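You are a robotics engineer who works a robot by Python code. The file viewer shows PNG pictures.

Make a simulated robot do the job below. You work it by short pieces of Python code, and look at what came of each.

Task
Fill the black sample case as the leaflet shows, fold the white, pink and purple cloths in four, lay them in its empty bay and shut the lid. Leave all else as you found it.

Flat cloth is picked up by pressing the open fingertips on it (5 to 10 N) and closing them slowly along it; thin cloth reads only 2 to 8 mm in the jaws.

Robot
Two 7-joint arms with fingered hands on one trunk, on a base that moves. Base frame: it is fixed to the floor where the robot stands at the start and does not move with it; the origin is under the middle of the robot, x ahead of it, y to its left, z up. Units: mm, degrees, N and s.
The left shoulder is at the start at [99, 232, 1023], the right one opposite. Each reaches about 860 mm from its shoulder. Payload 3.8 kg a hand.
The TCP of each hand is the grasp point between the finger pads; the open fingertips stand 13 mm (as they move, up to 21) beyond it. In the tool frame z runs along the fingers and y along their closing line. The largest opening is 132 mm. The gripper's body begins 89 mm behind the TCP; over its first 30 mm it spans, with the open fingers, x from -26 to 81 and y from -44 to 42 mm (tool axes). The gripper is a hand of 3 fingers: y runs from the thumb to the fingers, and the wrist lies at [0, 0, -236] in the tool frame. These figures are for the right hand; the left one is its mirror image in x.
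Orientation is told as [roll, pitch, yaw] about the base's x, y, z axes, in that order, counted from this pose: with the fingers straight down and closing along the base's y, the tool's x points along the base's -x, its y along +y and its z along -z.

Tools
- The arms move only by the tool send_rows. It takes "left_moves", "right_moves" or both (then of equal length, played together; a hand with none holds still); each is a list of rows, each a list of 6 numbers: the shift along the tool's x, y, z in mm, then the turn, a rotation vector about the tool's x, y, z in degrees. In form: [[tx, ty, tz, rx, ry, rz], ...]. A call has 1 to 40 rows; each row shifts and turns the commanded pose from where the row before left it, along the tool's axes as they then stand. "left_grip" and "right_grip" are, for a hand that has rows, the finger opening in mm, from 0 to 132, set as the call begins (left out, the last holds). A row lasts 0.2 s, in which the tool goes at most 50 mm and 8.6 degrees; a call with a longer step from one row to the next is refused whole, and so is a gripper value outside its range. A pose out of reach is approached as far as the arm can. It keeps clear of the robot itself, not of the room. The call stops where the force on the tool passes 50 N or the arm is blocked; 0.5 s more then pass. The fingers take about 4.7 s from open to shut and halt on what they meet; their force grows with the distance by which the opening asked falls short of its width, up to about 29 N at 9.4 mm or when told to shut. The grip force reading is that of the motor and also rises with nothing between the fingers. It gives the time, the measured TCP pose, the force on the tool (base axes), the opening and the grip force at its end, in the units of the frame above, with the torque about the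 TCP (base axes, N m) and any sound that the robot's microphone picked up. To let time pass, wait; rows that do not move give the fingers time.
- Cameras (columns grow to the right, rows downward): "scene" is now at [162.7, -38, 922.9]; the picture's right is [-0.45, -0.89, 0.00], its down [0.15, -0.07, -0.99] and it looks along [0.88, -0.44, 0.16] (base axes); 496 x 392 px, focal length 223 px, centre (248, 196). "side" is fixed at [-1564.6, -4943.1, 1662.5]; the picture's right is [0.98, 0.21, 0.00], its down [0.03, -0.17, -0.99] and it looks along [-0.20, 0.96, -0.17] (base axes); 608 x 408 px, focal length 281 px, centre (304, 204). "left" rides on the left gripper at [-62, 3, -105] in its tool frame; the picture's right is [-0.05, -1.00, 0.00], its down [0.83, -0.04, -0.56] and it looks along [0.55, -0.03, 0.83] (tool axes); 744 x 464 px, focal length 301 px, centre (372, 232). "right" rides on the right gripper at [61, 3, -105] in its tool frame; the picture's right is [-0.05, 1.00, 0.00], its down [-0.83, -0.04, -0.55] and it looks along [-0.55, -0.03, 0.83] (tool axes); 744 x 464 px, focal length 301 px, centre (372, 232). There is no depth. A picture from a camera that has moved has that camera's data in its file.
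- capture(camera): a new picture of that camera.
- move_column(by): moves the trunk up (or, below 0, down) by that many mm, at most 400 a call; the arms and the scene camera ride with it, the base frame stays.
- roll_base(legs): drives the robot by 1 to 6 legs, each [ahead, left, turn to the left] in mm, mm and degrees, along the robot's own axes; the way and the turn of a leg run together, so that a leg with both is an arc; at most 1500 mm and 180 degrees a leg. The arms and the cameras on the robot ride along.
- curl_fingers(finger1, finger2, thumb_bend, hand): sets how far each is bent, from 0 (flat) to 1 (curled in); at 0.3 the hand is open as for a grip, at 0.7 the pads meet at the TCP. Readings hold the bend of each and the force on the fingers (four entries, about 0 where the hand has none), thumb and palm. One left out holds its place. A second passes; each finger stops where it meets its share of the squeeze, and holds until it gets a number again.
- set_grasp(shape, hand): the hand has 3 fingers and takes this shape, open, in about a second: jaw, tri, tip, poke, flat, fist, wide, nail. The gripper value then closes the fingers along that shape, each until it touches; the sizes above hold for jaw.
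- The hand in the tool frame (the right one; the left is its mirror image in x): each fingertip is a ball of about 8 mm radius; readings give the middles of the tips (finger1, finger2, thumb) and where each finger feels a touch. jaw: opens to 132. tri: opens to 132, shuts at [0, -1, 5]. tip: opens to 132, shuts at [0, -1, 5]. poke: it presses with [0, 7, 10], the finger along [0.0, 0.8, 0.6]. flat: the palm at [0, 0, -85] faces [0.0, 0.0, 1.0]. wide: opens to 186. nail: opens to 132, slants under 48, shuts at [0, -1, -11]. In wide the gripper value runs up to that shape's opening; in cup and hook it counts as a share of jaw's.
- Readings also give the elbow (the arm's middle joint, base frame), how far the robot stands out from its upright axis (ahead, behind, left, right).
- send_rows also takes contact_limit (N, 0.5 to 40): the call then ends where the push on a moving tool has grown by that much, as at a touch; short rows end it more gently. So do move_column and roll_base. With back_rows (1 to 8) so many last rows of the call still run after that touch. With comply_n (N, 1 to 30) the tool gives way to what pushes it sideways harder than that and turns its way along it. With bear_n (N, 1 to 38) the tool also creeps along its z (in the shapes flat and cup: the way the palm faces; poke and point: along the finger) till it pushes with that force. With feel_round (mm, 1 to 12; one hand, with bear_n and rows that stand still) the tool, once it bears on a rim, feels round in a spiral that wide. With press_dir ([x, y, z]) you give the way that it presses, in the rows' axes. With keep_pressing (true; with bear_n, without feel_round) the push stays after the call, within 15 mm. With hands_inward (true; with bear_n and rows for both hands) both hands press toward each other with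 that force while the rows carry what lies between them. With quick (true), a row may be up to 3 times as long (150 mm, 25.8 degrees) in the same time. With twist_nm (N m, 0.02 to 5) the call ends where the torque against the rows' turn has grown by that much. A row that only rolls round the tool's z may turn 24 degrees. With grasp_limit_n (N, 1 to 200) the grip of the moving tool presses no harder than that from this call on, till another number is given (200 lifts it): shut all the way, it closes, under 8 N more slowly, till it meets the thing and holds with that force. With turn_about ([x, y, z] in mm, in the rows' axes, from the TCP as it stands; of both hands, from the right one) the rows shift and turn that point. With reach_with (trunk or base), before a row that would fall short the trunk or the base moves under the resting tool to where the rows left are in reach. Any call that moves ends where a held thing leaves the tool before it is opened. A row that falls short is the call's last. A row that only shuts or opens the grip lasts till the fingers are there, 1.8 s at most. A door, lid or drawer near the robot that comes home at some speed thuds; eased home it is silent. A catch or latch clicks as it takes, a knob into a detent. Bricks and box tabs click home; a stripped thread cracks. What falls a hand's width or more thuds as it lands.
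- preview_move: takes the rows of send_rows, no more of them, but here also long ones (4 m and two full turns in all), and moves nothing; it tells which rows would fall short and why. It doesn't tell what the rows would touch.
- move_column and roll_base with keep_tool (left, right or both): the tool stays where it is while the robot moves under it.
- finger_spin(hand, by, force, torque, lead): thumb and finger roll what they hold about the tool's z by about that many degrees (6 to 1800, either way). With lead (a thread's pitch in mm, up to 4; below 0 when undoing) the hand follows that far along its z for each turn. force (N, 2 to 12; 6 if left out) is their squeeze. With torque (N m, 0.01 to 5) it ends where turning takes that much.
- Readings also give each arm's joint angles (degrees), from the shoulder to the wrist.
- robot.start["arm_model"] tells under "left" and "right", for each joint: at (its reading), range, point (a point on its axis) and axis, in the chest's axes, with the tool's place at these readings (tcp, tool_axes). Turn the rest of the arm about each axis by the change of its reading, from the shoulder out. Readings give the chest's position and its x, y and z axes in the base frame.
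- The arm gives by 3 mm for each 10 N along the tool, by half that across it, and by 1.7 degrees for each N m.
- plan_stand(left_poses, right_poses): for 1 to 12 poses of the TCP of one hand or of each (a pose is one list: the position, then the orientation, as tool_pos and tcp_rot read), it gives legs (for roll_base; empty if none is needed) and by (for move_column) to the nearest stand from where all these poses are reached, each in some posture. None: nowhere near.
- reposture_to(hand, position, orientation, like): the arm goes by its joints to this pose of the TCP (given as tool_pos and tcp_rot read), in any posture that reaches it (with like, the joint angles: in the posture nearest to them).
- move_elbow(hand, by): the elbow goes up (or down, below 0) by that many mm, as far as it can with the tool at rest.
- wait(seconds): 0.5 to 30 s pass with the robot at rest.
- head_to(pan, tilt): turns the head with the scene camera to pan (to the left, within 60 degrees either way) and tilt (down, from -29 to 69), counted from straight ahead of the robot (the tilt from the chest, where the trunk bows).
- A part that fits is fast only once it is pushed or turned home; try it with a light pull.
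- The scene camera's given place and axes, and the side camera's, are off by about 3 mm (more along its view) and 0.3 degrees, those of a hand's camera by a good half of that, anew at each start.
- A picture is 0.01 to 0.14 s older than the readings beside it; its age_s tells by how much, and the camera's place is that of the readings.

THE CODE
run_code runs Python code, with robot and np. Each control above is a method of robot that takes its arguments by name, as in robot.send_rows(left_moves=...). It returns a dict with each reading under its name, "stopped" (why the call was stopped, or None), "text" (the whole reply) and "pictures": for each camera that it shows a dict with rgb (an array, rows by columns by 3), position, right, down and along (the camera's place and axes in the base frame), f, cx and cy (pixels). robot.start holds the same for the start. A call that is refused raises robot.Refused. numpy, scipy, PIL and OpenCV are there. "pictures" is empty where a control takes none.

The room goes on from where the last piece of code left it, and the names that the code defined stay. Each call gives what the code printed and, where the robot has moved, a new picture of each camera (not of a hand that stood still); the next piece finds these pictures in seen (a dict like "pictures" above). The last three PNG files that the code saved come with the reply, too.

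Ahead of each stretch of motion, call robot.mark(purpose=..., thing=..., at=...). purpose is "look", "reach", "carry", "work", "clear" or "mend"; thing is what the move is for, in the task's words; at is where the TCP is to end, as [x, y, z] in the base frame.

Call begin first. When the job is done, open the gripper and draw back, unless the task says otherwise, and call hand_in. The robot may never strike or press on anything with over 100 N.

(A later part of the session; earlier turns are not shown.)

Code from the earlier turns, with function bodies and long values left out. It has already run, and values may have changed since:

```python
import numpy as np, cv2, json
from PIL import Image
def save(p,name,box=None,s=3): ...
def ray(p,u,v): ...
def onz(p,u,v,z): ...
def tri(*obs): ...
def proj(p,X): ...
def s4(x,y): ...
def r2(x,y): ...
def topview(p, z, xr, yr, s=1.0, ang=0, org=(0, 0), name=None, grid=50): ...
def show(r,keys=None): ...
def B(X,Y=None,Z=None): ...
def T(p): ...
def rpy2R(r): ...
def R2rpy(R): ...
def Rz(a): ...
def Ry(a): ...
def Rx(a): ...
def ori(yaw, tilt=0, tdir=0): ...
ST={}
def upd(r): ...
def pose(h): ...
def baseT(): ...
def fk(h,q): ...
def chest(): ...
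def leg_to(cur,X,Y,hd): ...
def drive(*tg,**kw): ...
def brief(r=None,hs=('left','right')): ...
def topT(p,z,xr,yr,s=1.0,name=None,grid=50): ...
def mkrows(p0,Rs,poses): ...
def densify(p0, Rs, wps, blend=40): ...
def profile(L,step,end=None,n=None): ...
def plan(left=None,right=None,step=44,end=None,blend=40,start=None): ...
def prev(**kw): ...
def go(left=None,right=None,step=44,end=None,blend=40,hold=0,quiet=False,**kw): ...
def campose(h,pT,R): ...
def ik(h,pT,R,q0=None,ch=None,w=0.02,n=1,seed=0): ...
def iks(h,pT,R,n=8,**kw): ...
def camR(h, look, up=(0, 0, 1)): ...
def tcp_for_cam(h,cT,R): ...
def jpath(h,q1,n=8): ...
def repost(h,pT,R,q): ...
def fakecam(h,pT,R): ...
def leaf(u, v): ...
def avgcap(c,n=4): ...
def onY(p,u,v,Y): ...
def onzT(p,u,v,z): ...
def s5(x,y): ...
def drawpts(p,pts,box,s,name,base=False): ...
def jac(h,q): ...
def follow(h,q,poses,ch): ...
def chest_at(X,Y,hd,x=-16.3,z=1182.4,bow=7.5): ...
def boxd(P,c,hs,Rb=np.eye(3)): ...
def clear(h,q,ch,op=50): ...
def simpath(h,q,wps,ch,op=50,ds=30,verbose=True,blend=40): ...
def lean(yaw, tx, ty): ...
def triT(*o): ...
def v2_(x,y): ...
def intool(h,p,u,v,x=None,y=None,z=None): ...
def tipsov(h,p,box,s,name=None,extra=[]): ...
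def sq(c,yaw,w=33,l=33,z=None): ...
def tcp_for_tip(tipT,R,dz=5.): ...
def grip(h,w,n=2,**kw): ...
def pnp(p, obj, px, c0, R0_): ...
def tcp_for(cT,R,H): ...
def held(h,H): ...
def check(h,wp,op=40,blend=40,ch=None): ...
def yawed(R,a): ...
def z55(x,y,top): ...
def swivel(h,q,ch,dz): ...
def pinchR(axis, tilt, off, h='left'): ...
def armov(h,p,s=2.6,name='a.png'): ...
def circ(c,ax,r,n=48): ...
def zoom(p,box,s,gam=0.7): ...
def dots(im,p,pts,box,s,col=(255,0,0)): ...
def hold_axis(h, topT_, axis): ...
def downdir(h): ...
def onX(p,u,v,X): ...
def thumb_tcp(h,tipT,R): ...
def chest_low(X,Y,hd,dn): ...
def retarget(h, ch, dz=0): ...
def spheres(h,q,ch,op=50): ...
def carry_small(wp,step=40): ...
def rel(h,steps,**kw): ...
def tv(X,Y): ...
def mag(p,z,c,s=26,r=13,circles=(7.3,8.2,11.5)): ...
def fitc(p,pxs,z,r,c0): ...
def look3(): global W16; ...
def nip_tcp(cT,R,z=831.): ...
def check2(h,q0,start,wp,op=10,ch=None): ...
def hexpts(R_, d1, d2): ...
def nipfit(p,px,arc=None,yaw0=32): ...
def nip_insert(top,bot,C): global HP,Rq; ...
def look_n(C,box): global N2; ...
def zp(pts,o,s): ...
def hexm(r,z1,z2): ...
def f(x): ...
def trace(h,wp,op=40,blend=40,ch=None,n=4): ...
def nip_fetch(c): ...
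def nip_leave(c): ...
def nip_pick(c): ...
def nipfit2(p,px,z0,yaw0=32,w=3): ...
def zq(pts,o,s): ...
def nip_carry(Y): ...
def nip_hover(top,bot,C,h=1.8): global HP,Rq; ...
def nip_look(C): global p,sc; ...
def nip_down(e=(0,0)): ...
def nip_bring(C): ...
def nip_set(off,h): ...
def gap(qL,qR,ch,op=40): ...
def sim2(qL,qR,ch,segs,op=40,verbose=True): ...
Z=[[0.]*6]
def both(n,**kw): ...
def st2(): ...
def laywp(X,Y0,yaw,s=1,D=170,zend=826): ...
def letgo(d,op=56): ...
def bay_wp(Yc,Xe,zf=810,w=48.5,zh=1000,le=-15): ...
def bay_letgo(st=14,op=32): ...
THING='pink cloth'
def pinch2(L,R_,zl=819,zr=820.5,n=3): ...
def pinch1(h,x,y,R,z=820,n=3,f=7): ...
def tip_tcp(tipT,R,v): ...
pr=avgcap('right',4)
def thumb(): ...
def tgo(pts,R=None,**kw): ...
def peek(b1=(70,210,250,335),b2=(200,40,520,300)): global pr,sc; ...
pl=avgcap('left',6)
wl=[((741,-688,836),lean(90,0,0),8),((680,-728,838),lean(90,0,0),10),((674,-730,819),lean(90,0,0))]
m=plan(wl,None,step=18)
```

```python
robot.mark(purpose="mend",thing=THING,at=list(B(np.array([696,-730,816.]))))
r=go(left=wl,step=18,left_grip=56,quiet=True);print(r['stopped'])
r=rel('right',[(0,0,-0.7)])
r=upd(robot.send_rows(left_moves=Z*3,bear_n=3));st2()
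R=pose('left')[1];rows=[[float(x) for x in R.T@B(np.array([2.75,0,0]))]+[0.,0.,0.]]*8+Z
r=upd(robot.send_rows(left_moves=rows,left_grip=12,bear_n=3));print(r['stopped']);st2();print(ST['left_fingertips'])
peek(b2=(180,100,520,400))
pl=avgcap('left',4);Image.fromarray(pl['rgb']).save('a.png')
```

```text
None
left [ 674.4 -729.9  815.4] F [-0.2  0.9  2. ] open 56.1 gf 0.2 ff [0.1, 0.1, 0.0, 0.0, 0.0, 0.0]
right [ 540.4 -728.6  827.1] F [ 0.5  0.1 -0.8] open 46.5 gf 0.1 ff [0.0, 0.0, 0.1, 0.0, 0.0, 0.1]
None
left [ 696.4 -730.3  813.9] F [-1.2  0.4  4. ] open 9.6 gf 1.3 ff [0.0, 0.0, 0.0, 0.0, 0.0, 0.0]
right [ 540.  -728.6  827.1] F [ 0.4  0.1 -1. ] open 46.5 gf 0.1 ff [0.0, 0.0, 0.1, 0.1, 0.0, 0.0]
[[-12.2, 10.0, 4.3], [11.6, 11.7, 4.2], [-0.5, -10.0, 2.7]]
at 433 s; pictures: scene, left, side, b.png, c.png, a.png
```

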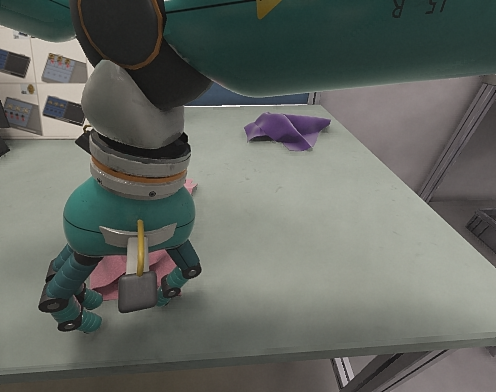

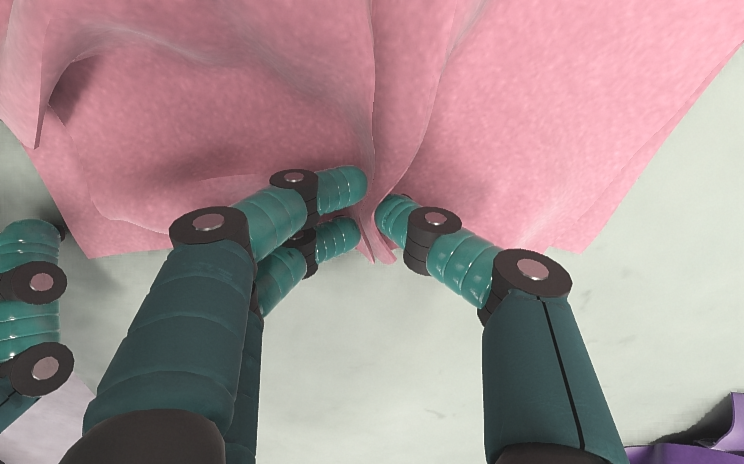

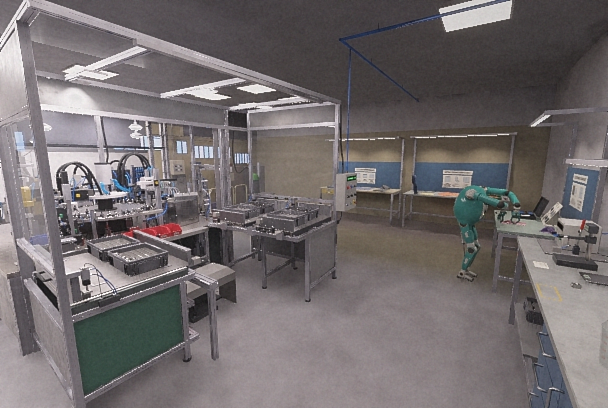

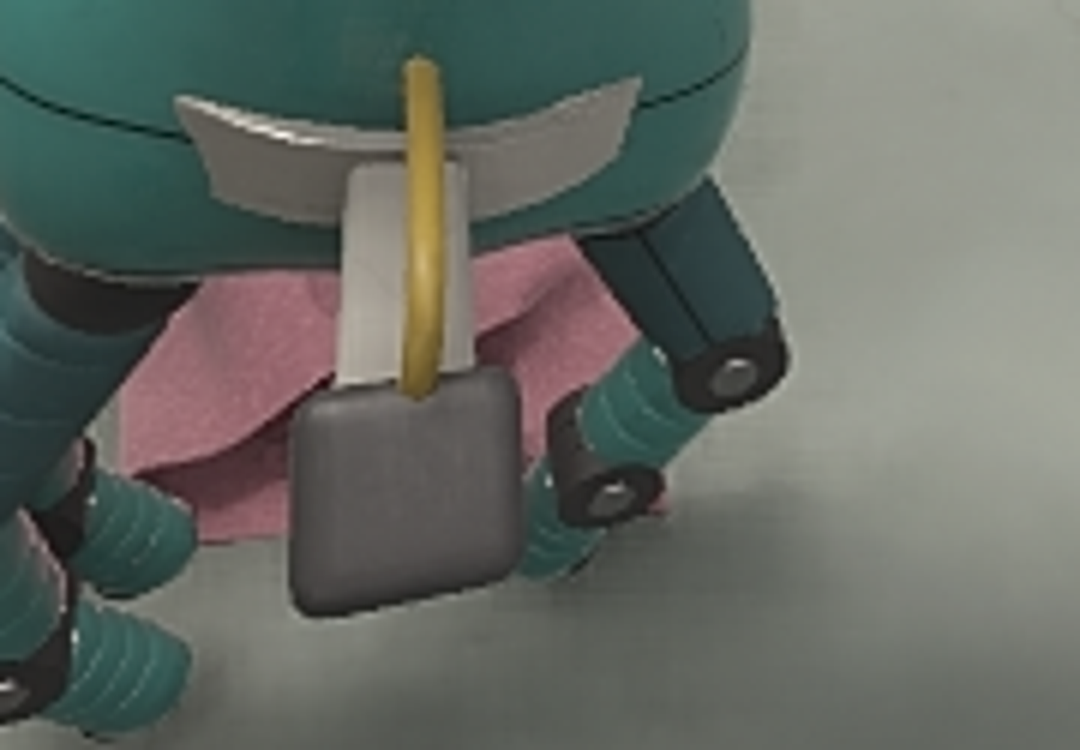

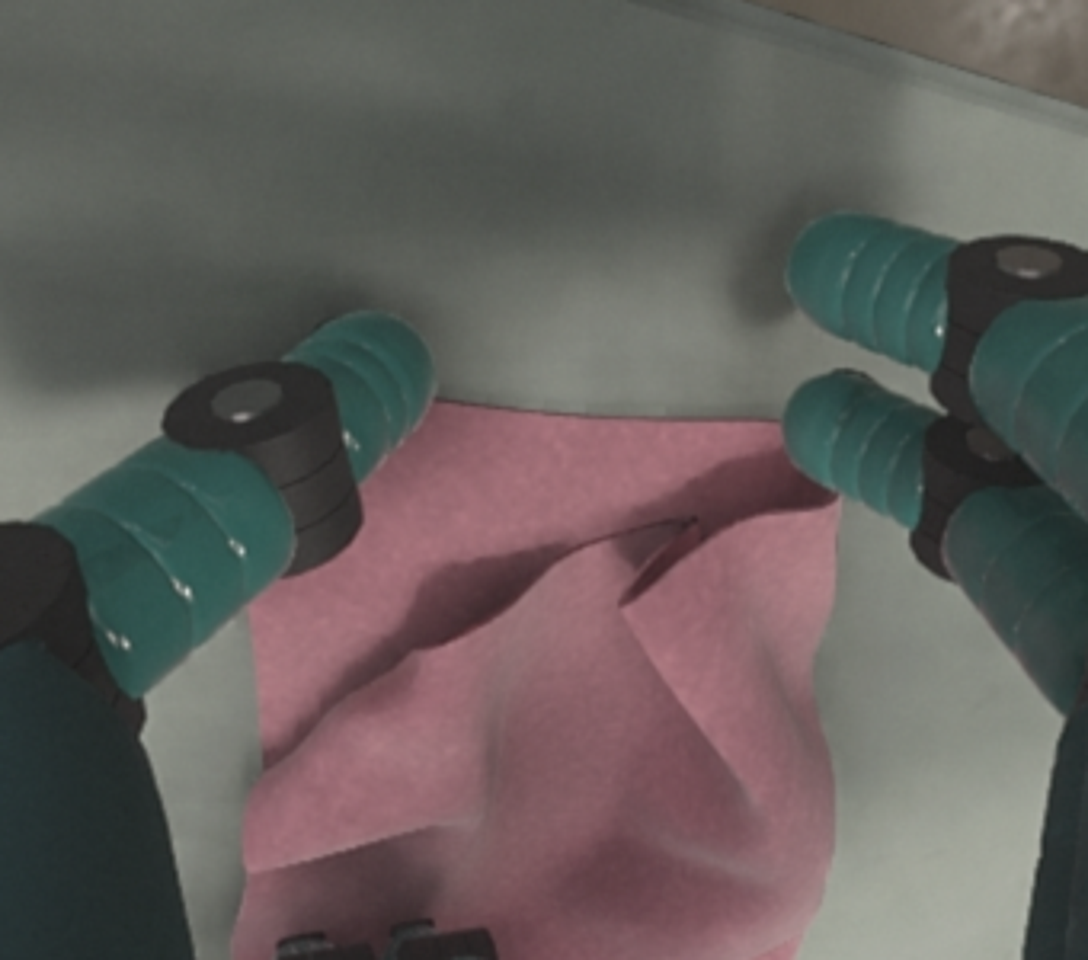

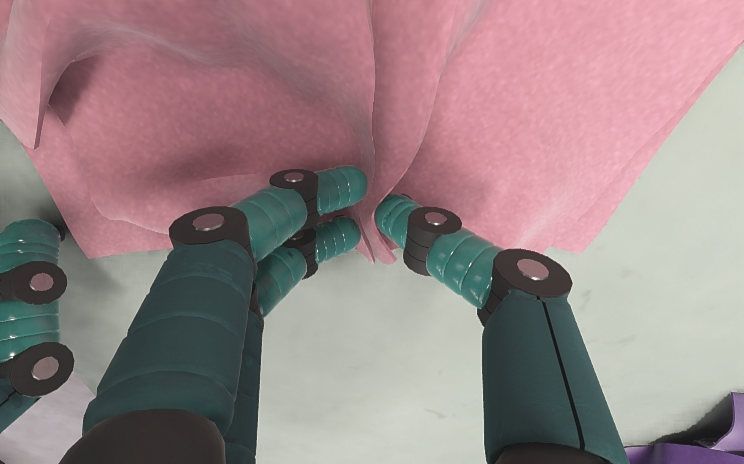

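```python
pL,pR=T(pose('left')[0]),T(pose('right')[0])
robot.mark(purpose="mend",thing=THING,at=list(B(np.array([795,-725,850.]))))
r=upd(robot.send_rows(left_moves=[[0,0,-2,0,0,0]]*3,left_grip=30))
wl=[(pL+(0,0,45),lean(90,0,0),15),((796,-722,862),lean(90,0,0),10),((796,-722,850),lean(90,0,0))]
wr=[(pR+(0,-10,45),ori(40,12,110),15),((560,-765,880),ori(110),30),((574,-750,858),ori(180))]
sim2(ST['left_joint angles'],ST['right_joint angles'],chest(),[(wl,wr)],op=40)
r=go(left=wl,right=wr,right_grip=26,quiet=True);print(r['stopped']);st2()
sc=avgcap('scene',4);pl=avgcap('left',4);pr=avgcap('right',4)
a=topT(pl,804,(620,860),(-810,-610),3.2,None,20);b=topT(pr,804,(490,730),(-830,-630),3.2,None,20)
Image.fromarray(np.hstack([a,b])).save('a.png')
```

```text
gap (46, 'fing', 'fing')
   l err 0 mg 42 (9, 'table', 'fing') q [ 84  49 -88  76 -87  71  56] elb [ 614 -504 1179]
   r err 0 mg 24 (15, 'table', 'fing') q [ 95   9 -87  88 -94  76  -4] elb [  524 -1036  1168]
None
left [ 795.8 -721.5  849.2] F [-0.8  0.4 -0.1] open 30.4 gf 0.0 ff [0.1, 0.0, 0.0, 0.1, 0.0, 0.0]
right [ 574.5 -749.7  859.9] F [ 0.8 -0.5 -1.2] open 25.7 gf 0.1 ff [0.0, 0.1, 0.1, 0.0, 0.1, 0.1]
at 440 s; pictures: scene, right, left, side, a.png
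```

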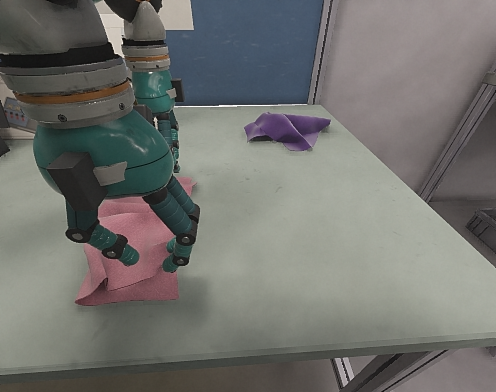

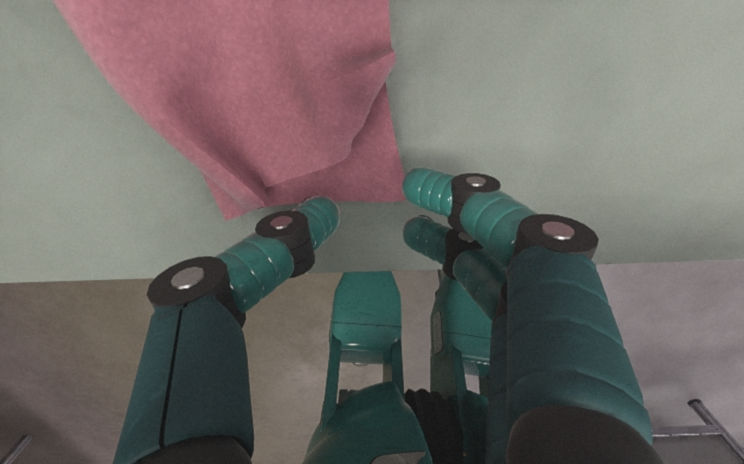

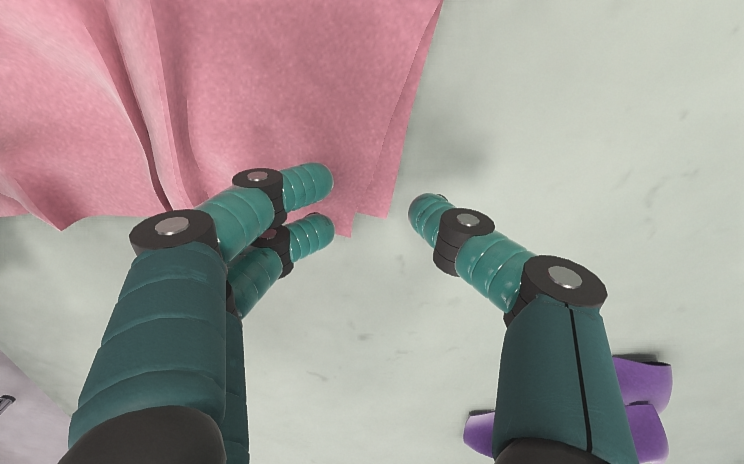

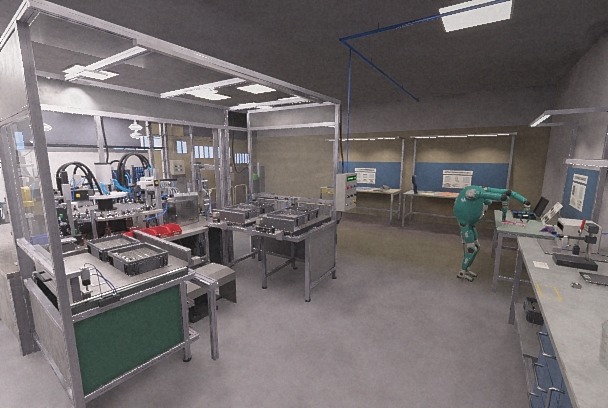

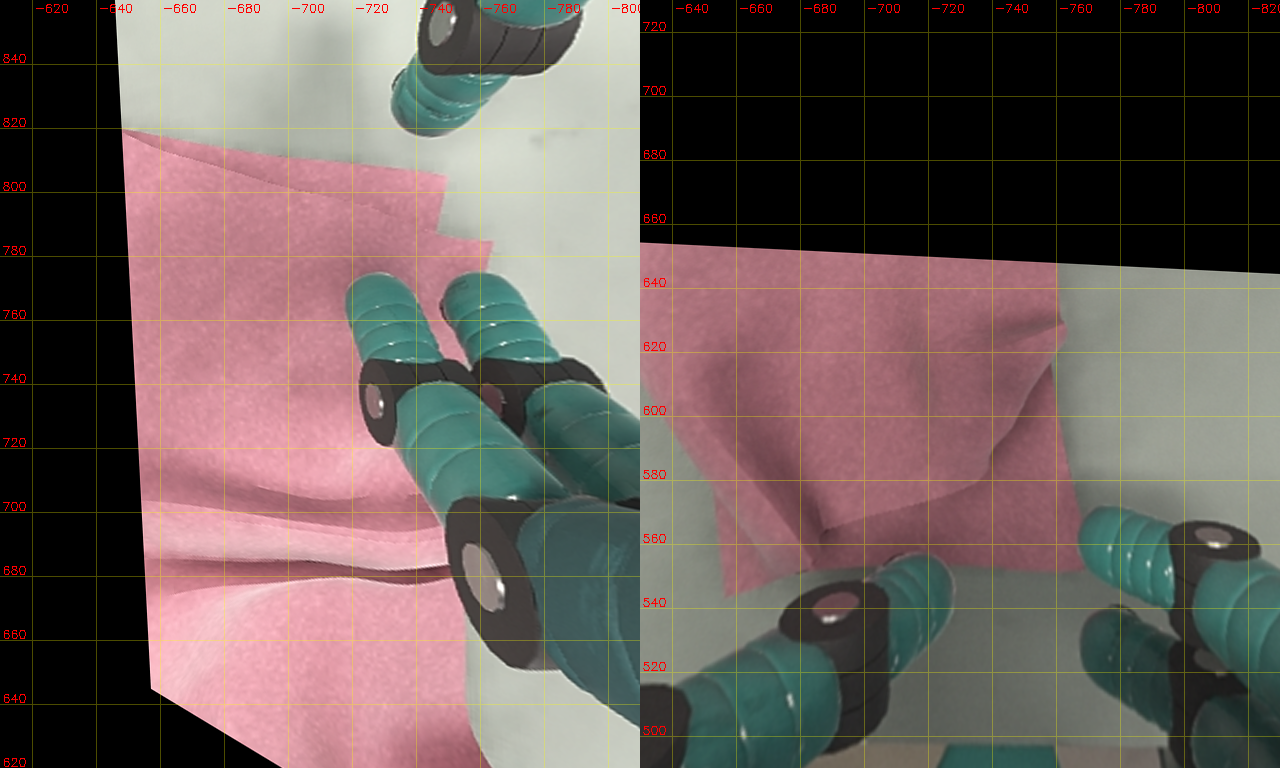

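```python
r=go(left=[((785.5,-735,835),lean(84,0,0),6),((785.5,-735,818),lean(84,0,0))],step=14,left_grip=14,quiet=True)
r=upd(robot.send_rows(left_moves=Z*4,bear_n=4));st2();print(ST['left_fingertips'])
if T(ST['left_ft_force'])[2]<2: r=upd(robot.send_rows(left_moves=Z*2,bear_n=4));st2()
rows=[[0,2.65,0,0,0,0]]*8+Z
r=upd(robot.send_rows(left_moves=rows,left_grip=56,bear_n=4));print(r['stopped']);st2();print(ST['left_fingertips'])
pl=avgcap('left',4);a=topT(pl,804,(620,860),(-810,-610),3.2,'a.png',20)
```

```text
left [ 784.7 -735.4  814.9] F [-1.  1.  6.] open 14.6 gf 0.1 ff [0.0, 0.0, 0.0, 0.0, 0.0, 0.1]
right [ 573.9 -749.7  859.7] F [ 0.6 -0.5 -1.2] open 25.7 gf 0.1 ff [0.0, 0.1, 0.0, 0.0, 0.0, 0.0]
[[-12.1, 15.2, 5.6], [12.7, 15.7, 4.8], [0.9, -15.6, 3.6]]
None
left [ 763.3 -733.6  814.9] F [-1.4  1.3  5.1] open 54.2 gf 0.1 ff [0.1, 0.1, 0.0, 0.0, 0.1, 0.1]
right [ 574.1 -749.5  859.8] F [ 0.8 -0.3 -0.8] open 25.7 gf 0.0 ff [0.0, 0.1, 0.1, 0.0, 0.0, 0.0]
[[-11.5, 34.7, 4.9], [12.1, 33.4, 4.9], [1.1, -37.6, 4.3]]
at 444 s; pictures: scene, left, side, a.png
```

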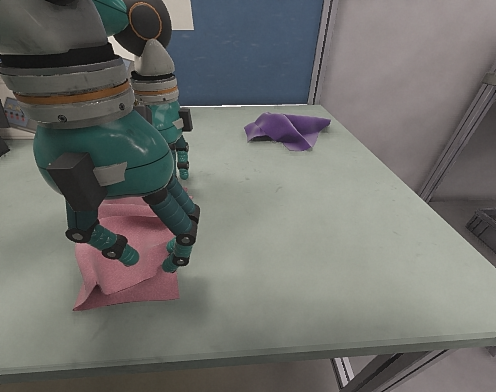

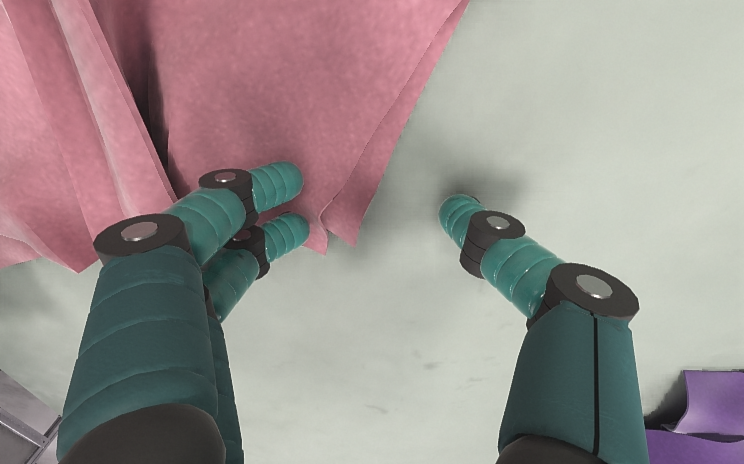

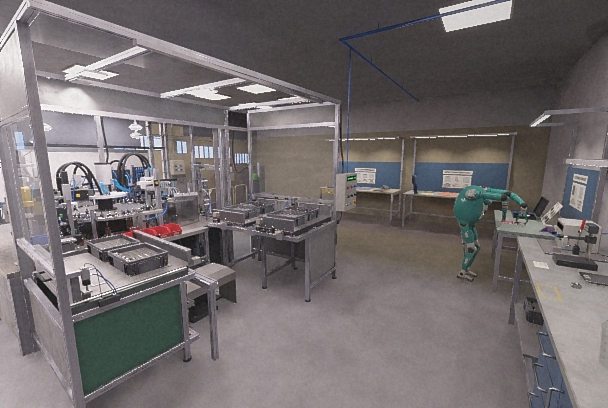

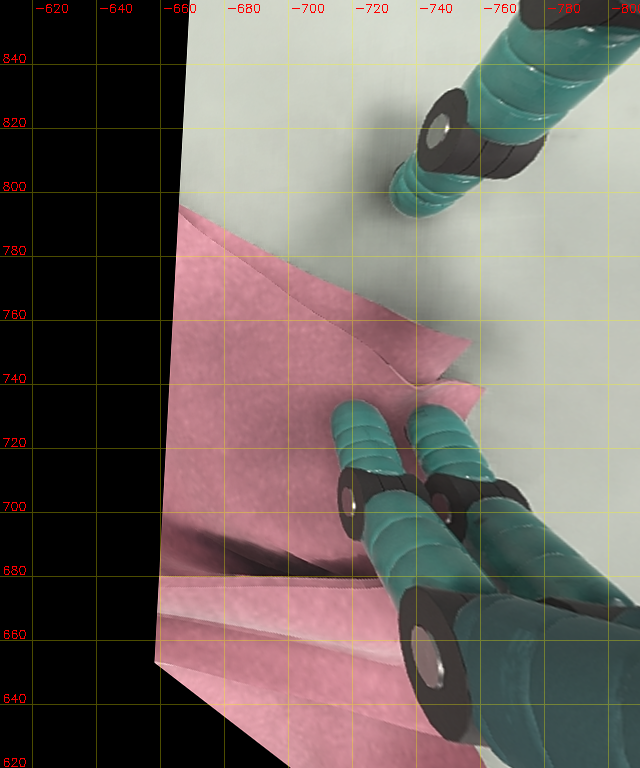

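```python
pL=T(pose('left')[0])
wl=[(pL+(0,0,45),lean(86,0,0),15),((730,-600,915),lean(90,0,40))]
sim2(ST['left_joint angles'],ST['right_joint angles'],chest(),[(wl,None)],op=56)
robot.mark(purpose="mend",thing=THING,at=list(B(np.array([564,-742,816.]))))
r=go(left=wl,quiet=True)
pr=avgcap('right',4);b=topT(pr,804,(510,660),(-800,-640),5,'a.png',20)
```

```text
gap (60, 'fing', 'cam')
   l err 0 mg 43 (25, 'table', 'fing') q [ 57  87 -67  95 -47  53  13] elb [ 481 -316 1197]
   r err 0 mg 32 (47, 'table', 'fing') q [ 95   9 -87  88 -94  76  -4] elb [  524 -1034  1171]
at 446 s; pictures: scene, left, side, a.png
```

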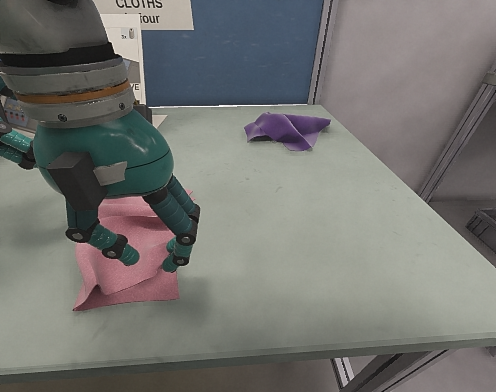

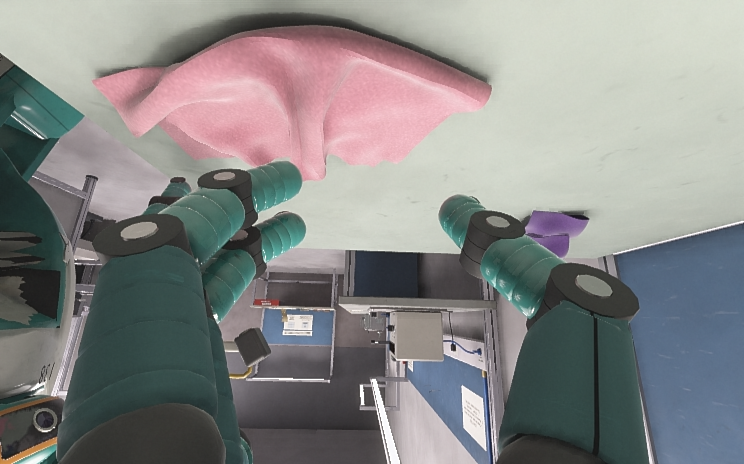

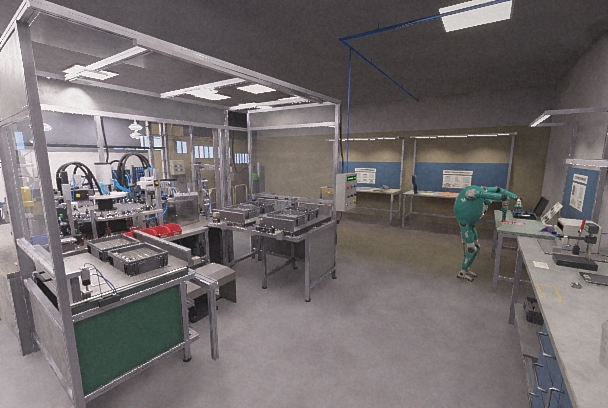

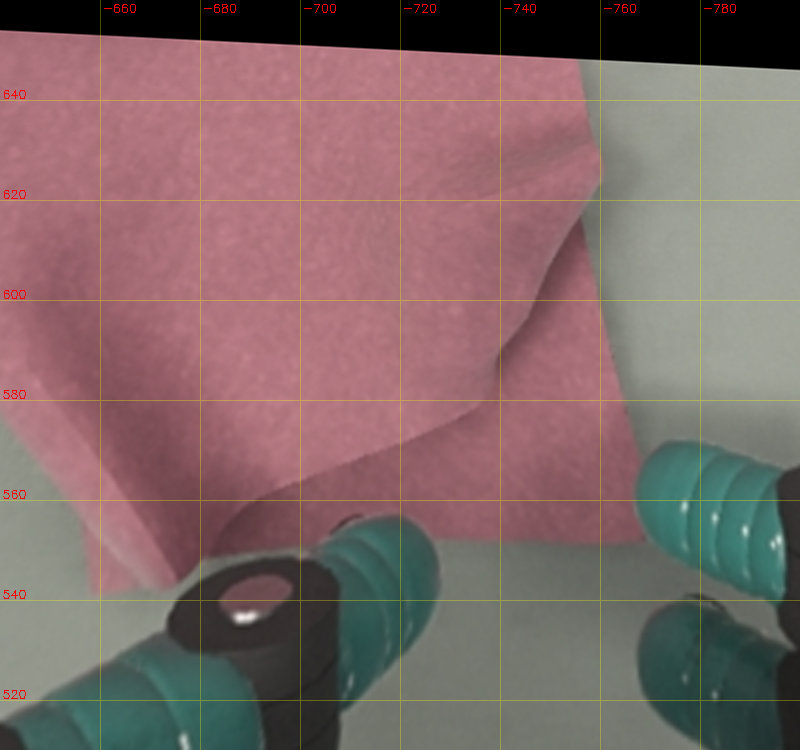

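```python
pinch1('right',563,-742.5,ori(180),z=819)
wr=[((565,-745,850),ori(180),15),((640,-800,1000),ori(180,8,0),60),((680,-830,1130),ori(180,25,20))]
sim2(ST['left_joint angles'],ST['right_joint angles'],chest(),[(None,wr)],op=56)
r=go(right=wr[:1],step=14,quiet=True)
pr=avgcap('right',2);Image.fromarray(pr['rgb']).save('a.png');st2()
```

```text
None
[ 564.1 -742.3  816. ] [ 0.1 -1.6  9.3]
None [ 564.1 -742.   815.4] 0.0 [[12.2, 2.4, 4.2], [-12.3, 5.1, 3.6], [0.4, -7.3, 3.4]]
gap (125, 'fing', 'cam')
   l err 0 mg 49 (94, 'table', 'fing') q [ 55  86 -65  95 -47  53  13] elb [ 479 -315 1195]
   r err 0 mg 30 (26, 'table', 'fing') q [112  36 -70  99 -91  80 -12] elb [  491 -1146  1313]
left [ 729.5 -599.4  913.2] F [-0.3  0.1 -0.6] open 55.5 gf 0.1 ff [0.0, 0.0, 0.1, 0.1, 0.0, 0.1]
right [ 564.7 -745.1  847.5] F [ 0.8 -0.6 -1.3] open 0.0 gf 29.4 ff [0.0, 0.0, 0.0, 0.1, 0.0, 0.0]
at 453 s; pictures: scene, right, side, a.png
```

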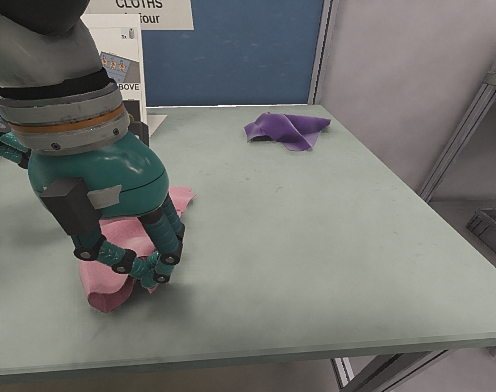

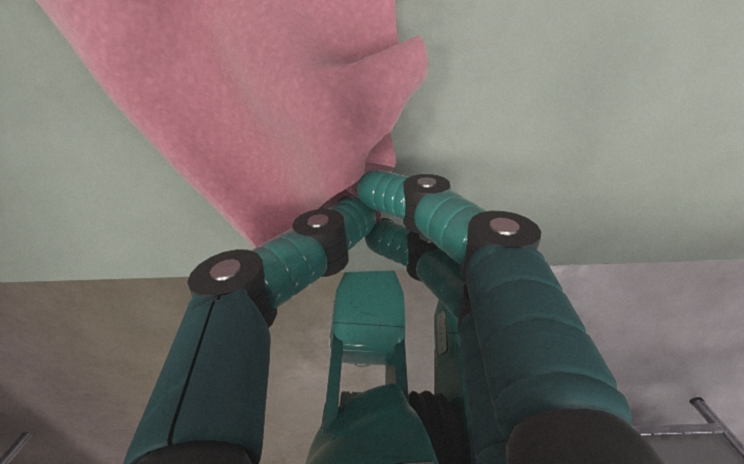

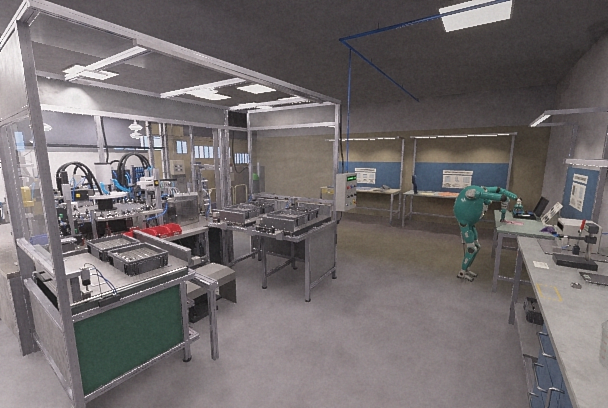

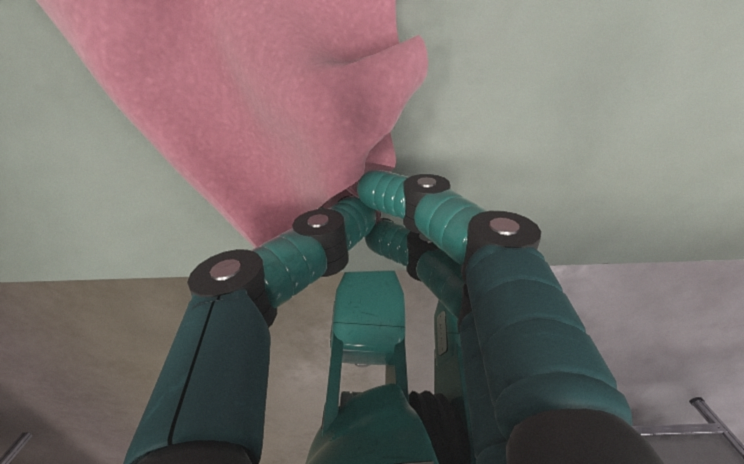

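```python
r=go(right=[((640,-800,1000),ori(180,8,0))],step=30,quiet=True);st2()
sc=avgcap('scene',4);pl=avgcap('left',4)
Image.fromarray(zoom(sc,(90,60,330,320),3.6,0.9)).save('a.png');Image.fromarray(pl['rgb']).rotate(180).save('b.png')
```

```text
left [ 729.4 -599.4  913. ] F [ 0.4  0.3 -0.4] open 55.5 gf 0.0 ff [0.0, 0.0, 0.1, 0.1, 0.0, 0.0]
right [ 641.7 -801.1  998.6] F [ 0.6 -0.3 -1.4] open 0.0 gf 28.9 ff [0.0, 0.0, 0.0, 0.0, 0.1, 0.1]
at 455 s; pictures: scene, right, side, a.png, b.png
```

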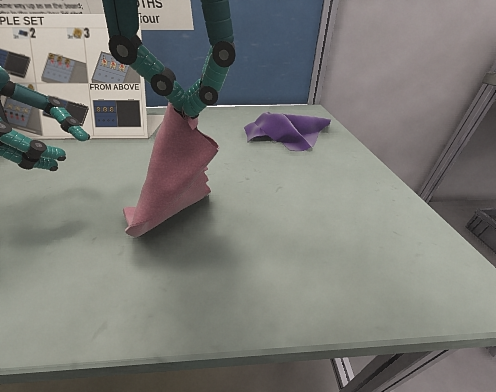

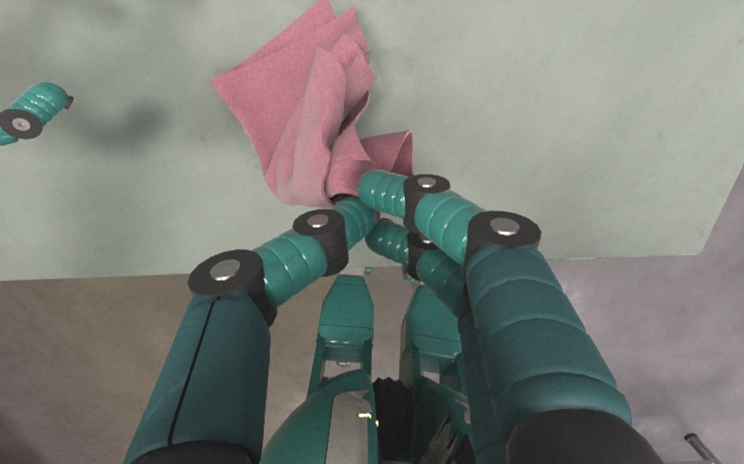

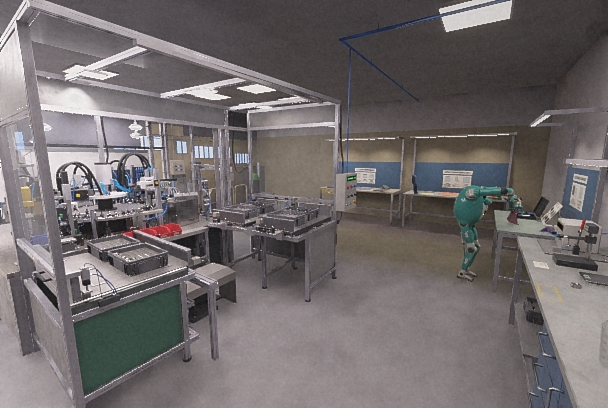

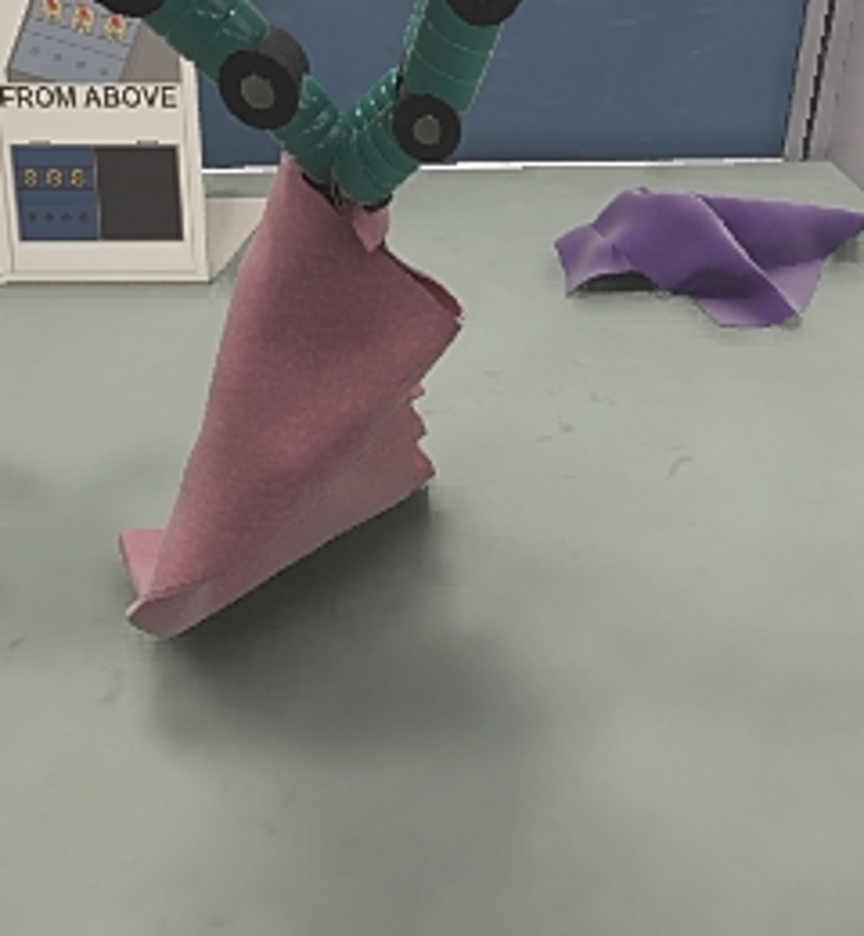

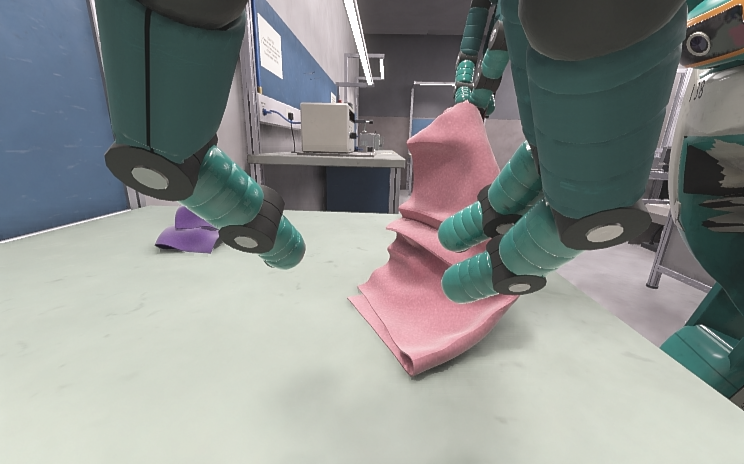

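```python
r=go(right=[((680,-820,1130),ori(180,20,20))],step=30,quiet=True);st2()
sc=avgcap('scene',4);pl=avgcap('left',4);pr=avgcap('right',4)
Image.fromarray(zoom(sc,(100,0,340,260),3.6,0.9)).save('a.png');Image.fromarray(pl['rgb']).rotate(180).save('b.png');Image.fromarray(zoom(pr,(220,40,520,280),3,0.9)).save('c.png')
```

```text
left [ 729.5 -599.4  912.9] F [-0.1  0.5 -0.5] open 55.5 gf 0.0 ff [0.1, 0.0, 0.0, 0.0, 0.0, 0.0]
right [ 679.8 -820.  1130.4] F [ 0.4 -0.5 -1. ] open 0.0 gf 28.8 ff [0.1, 0.1, 0.0, 0.0, 0.1, 0.0]
at 458 s; pictures: scene, right, side, a.png, b.png, c.png
```

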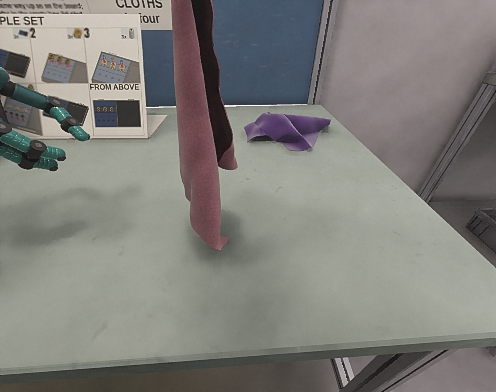

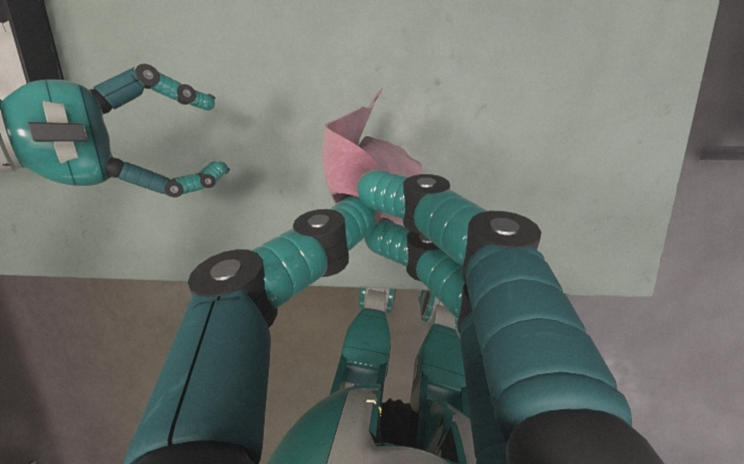

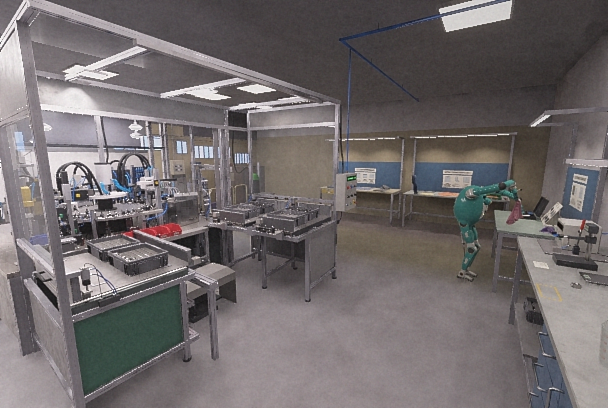

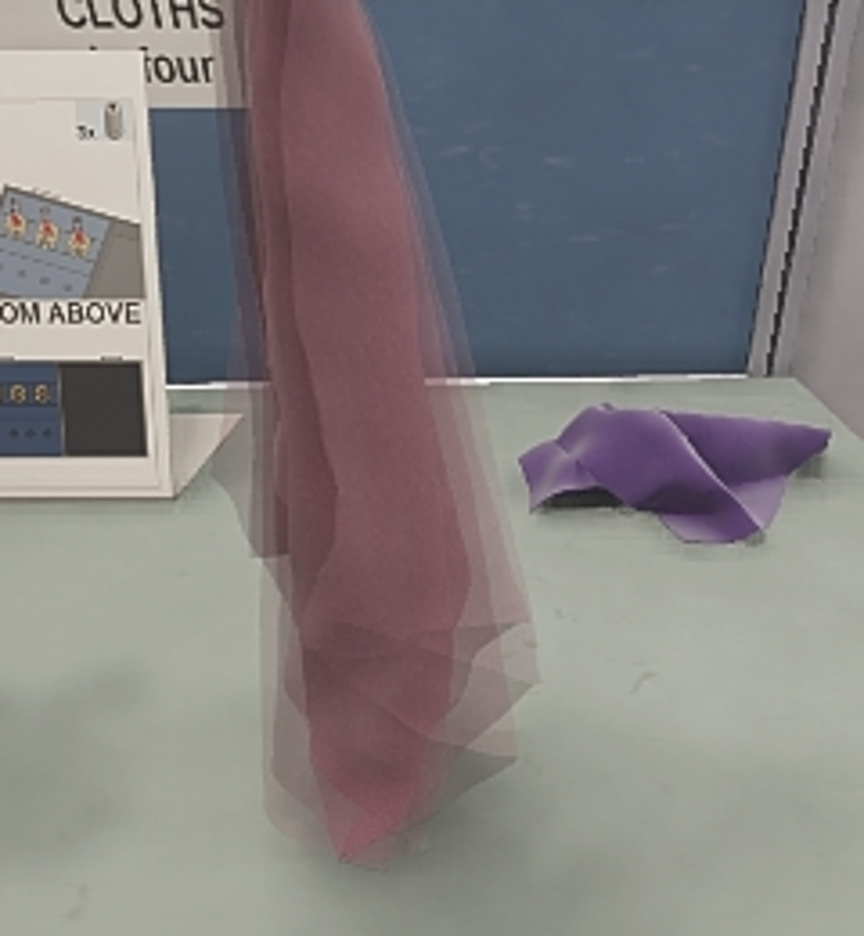

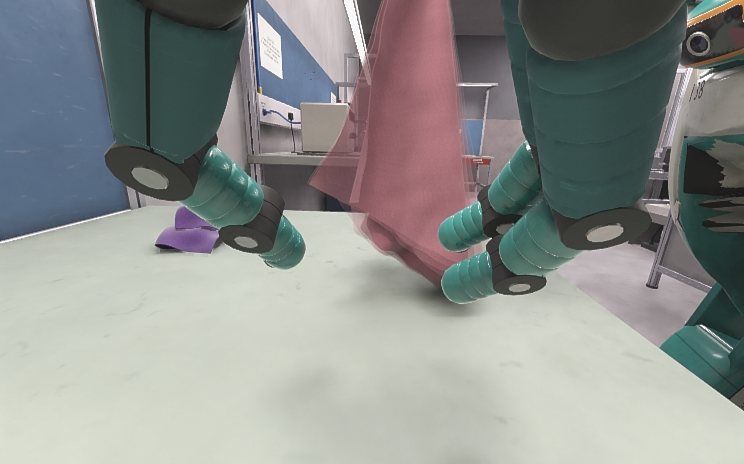

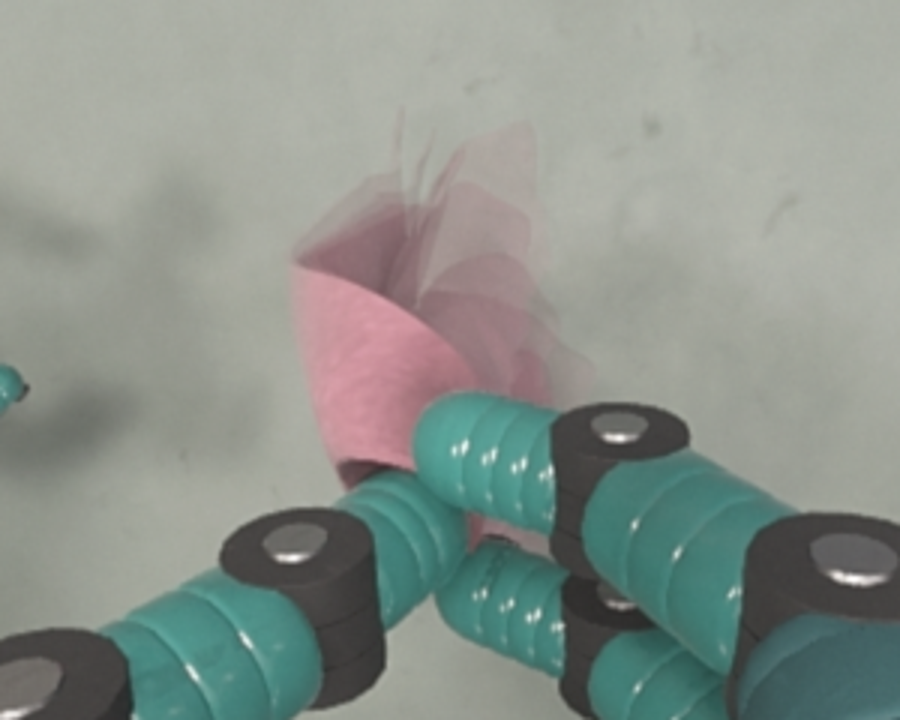

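```python
r=upd(robot.wait(seconds=3))
def three(b1=(100,0,340,280),b2=(220,0,560,330),b3=(220,40,520,280),n=1):
    global sc,pl,pr
    sc=avgcap('scene',n);pl=avgcap('left',n);pr=avgcap('right',n)
    Image.fromarray(zoom(sc,b1,3.4,0.8)).save('a.png')
    Image.fromarray(np.array(Image.fromarray(pl['rgb']).rotate(180).crop(b2).resize(((b2[2]-b2[0])*3,(b2[3]-b2[1])*3),Image.BICUBIC))).save('b.png')
    Image.fromarray(zoom(pr,b3,3,0.9)).save('c.png')
three()
```

```text
at 465 s; pictures: scene, side, a.png, b.png, c.png
```

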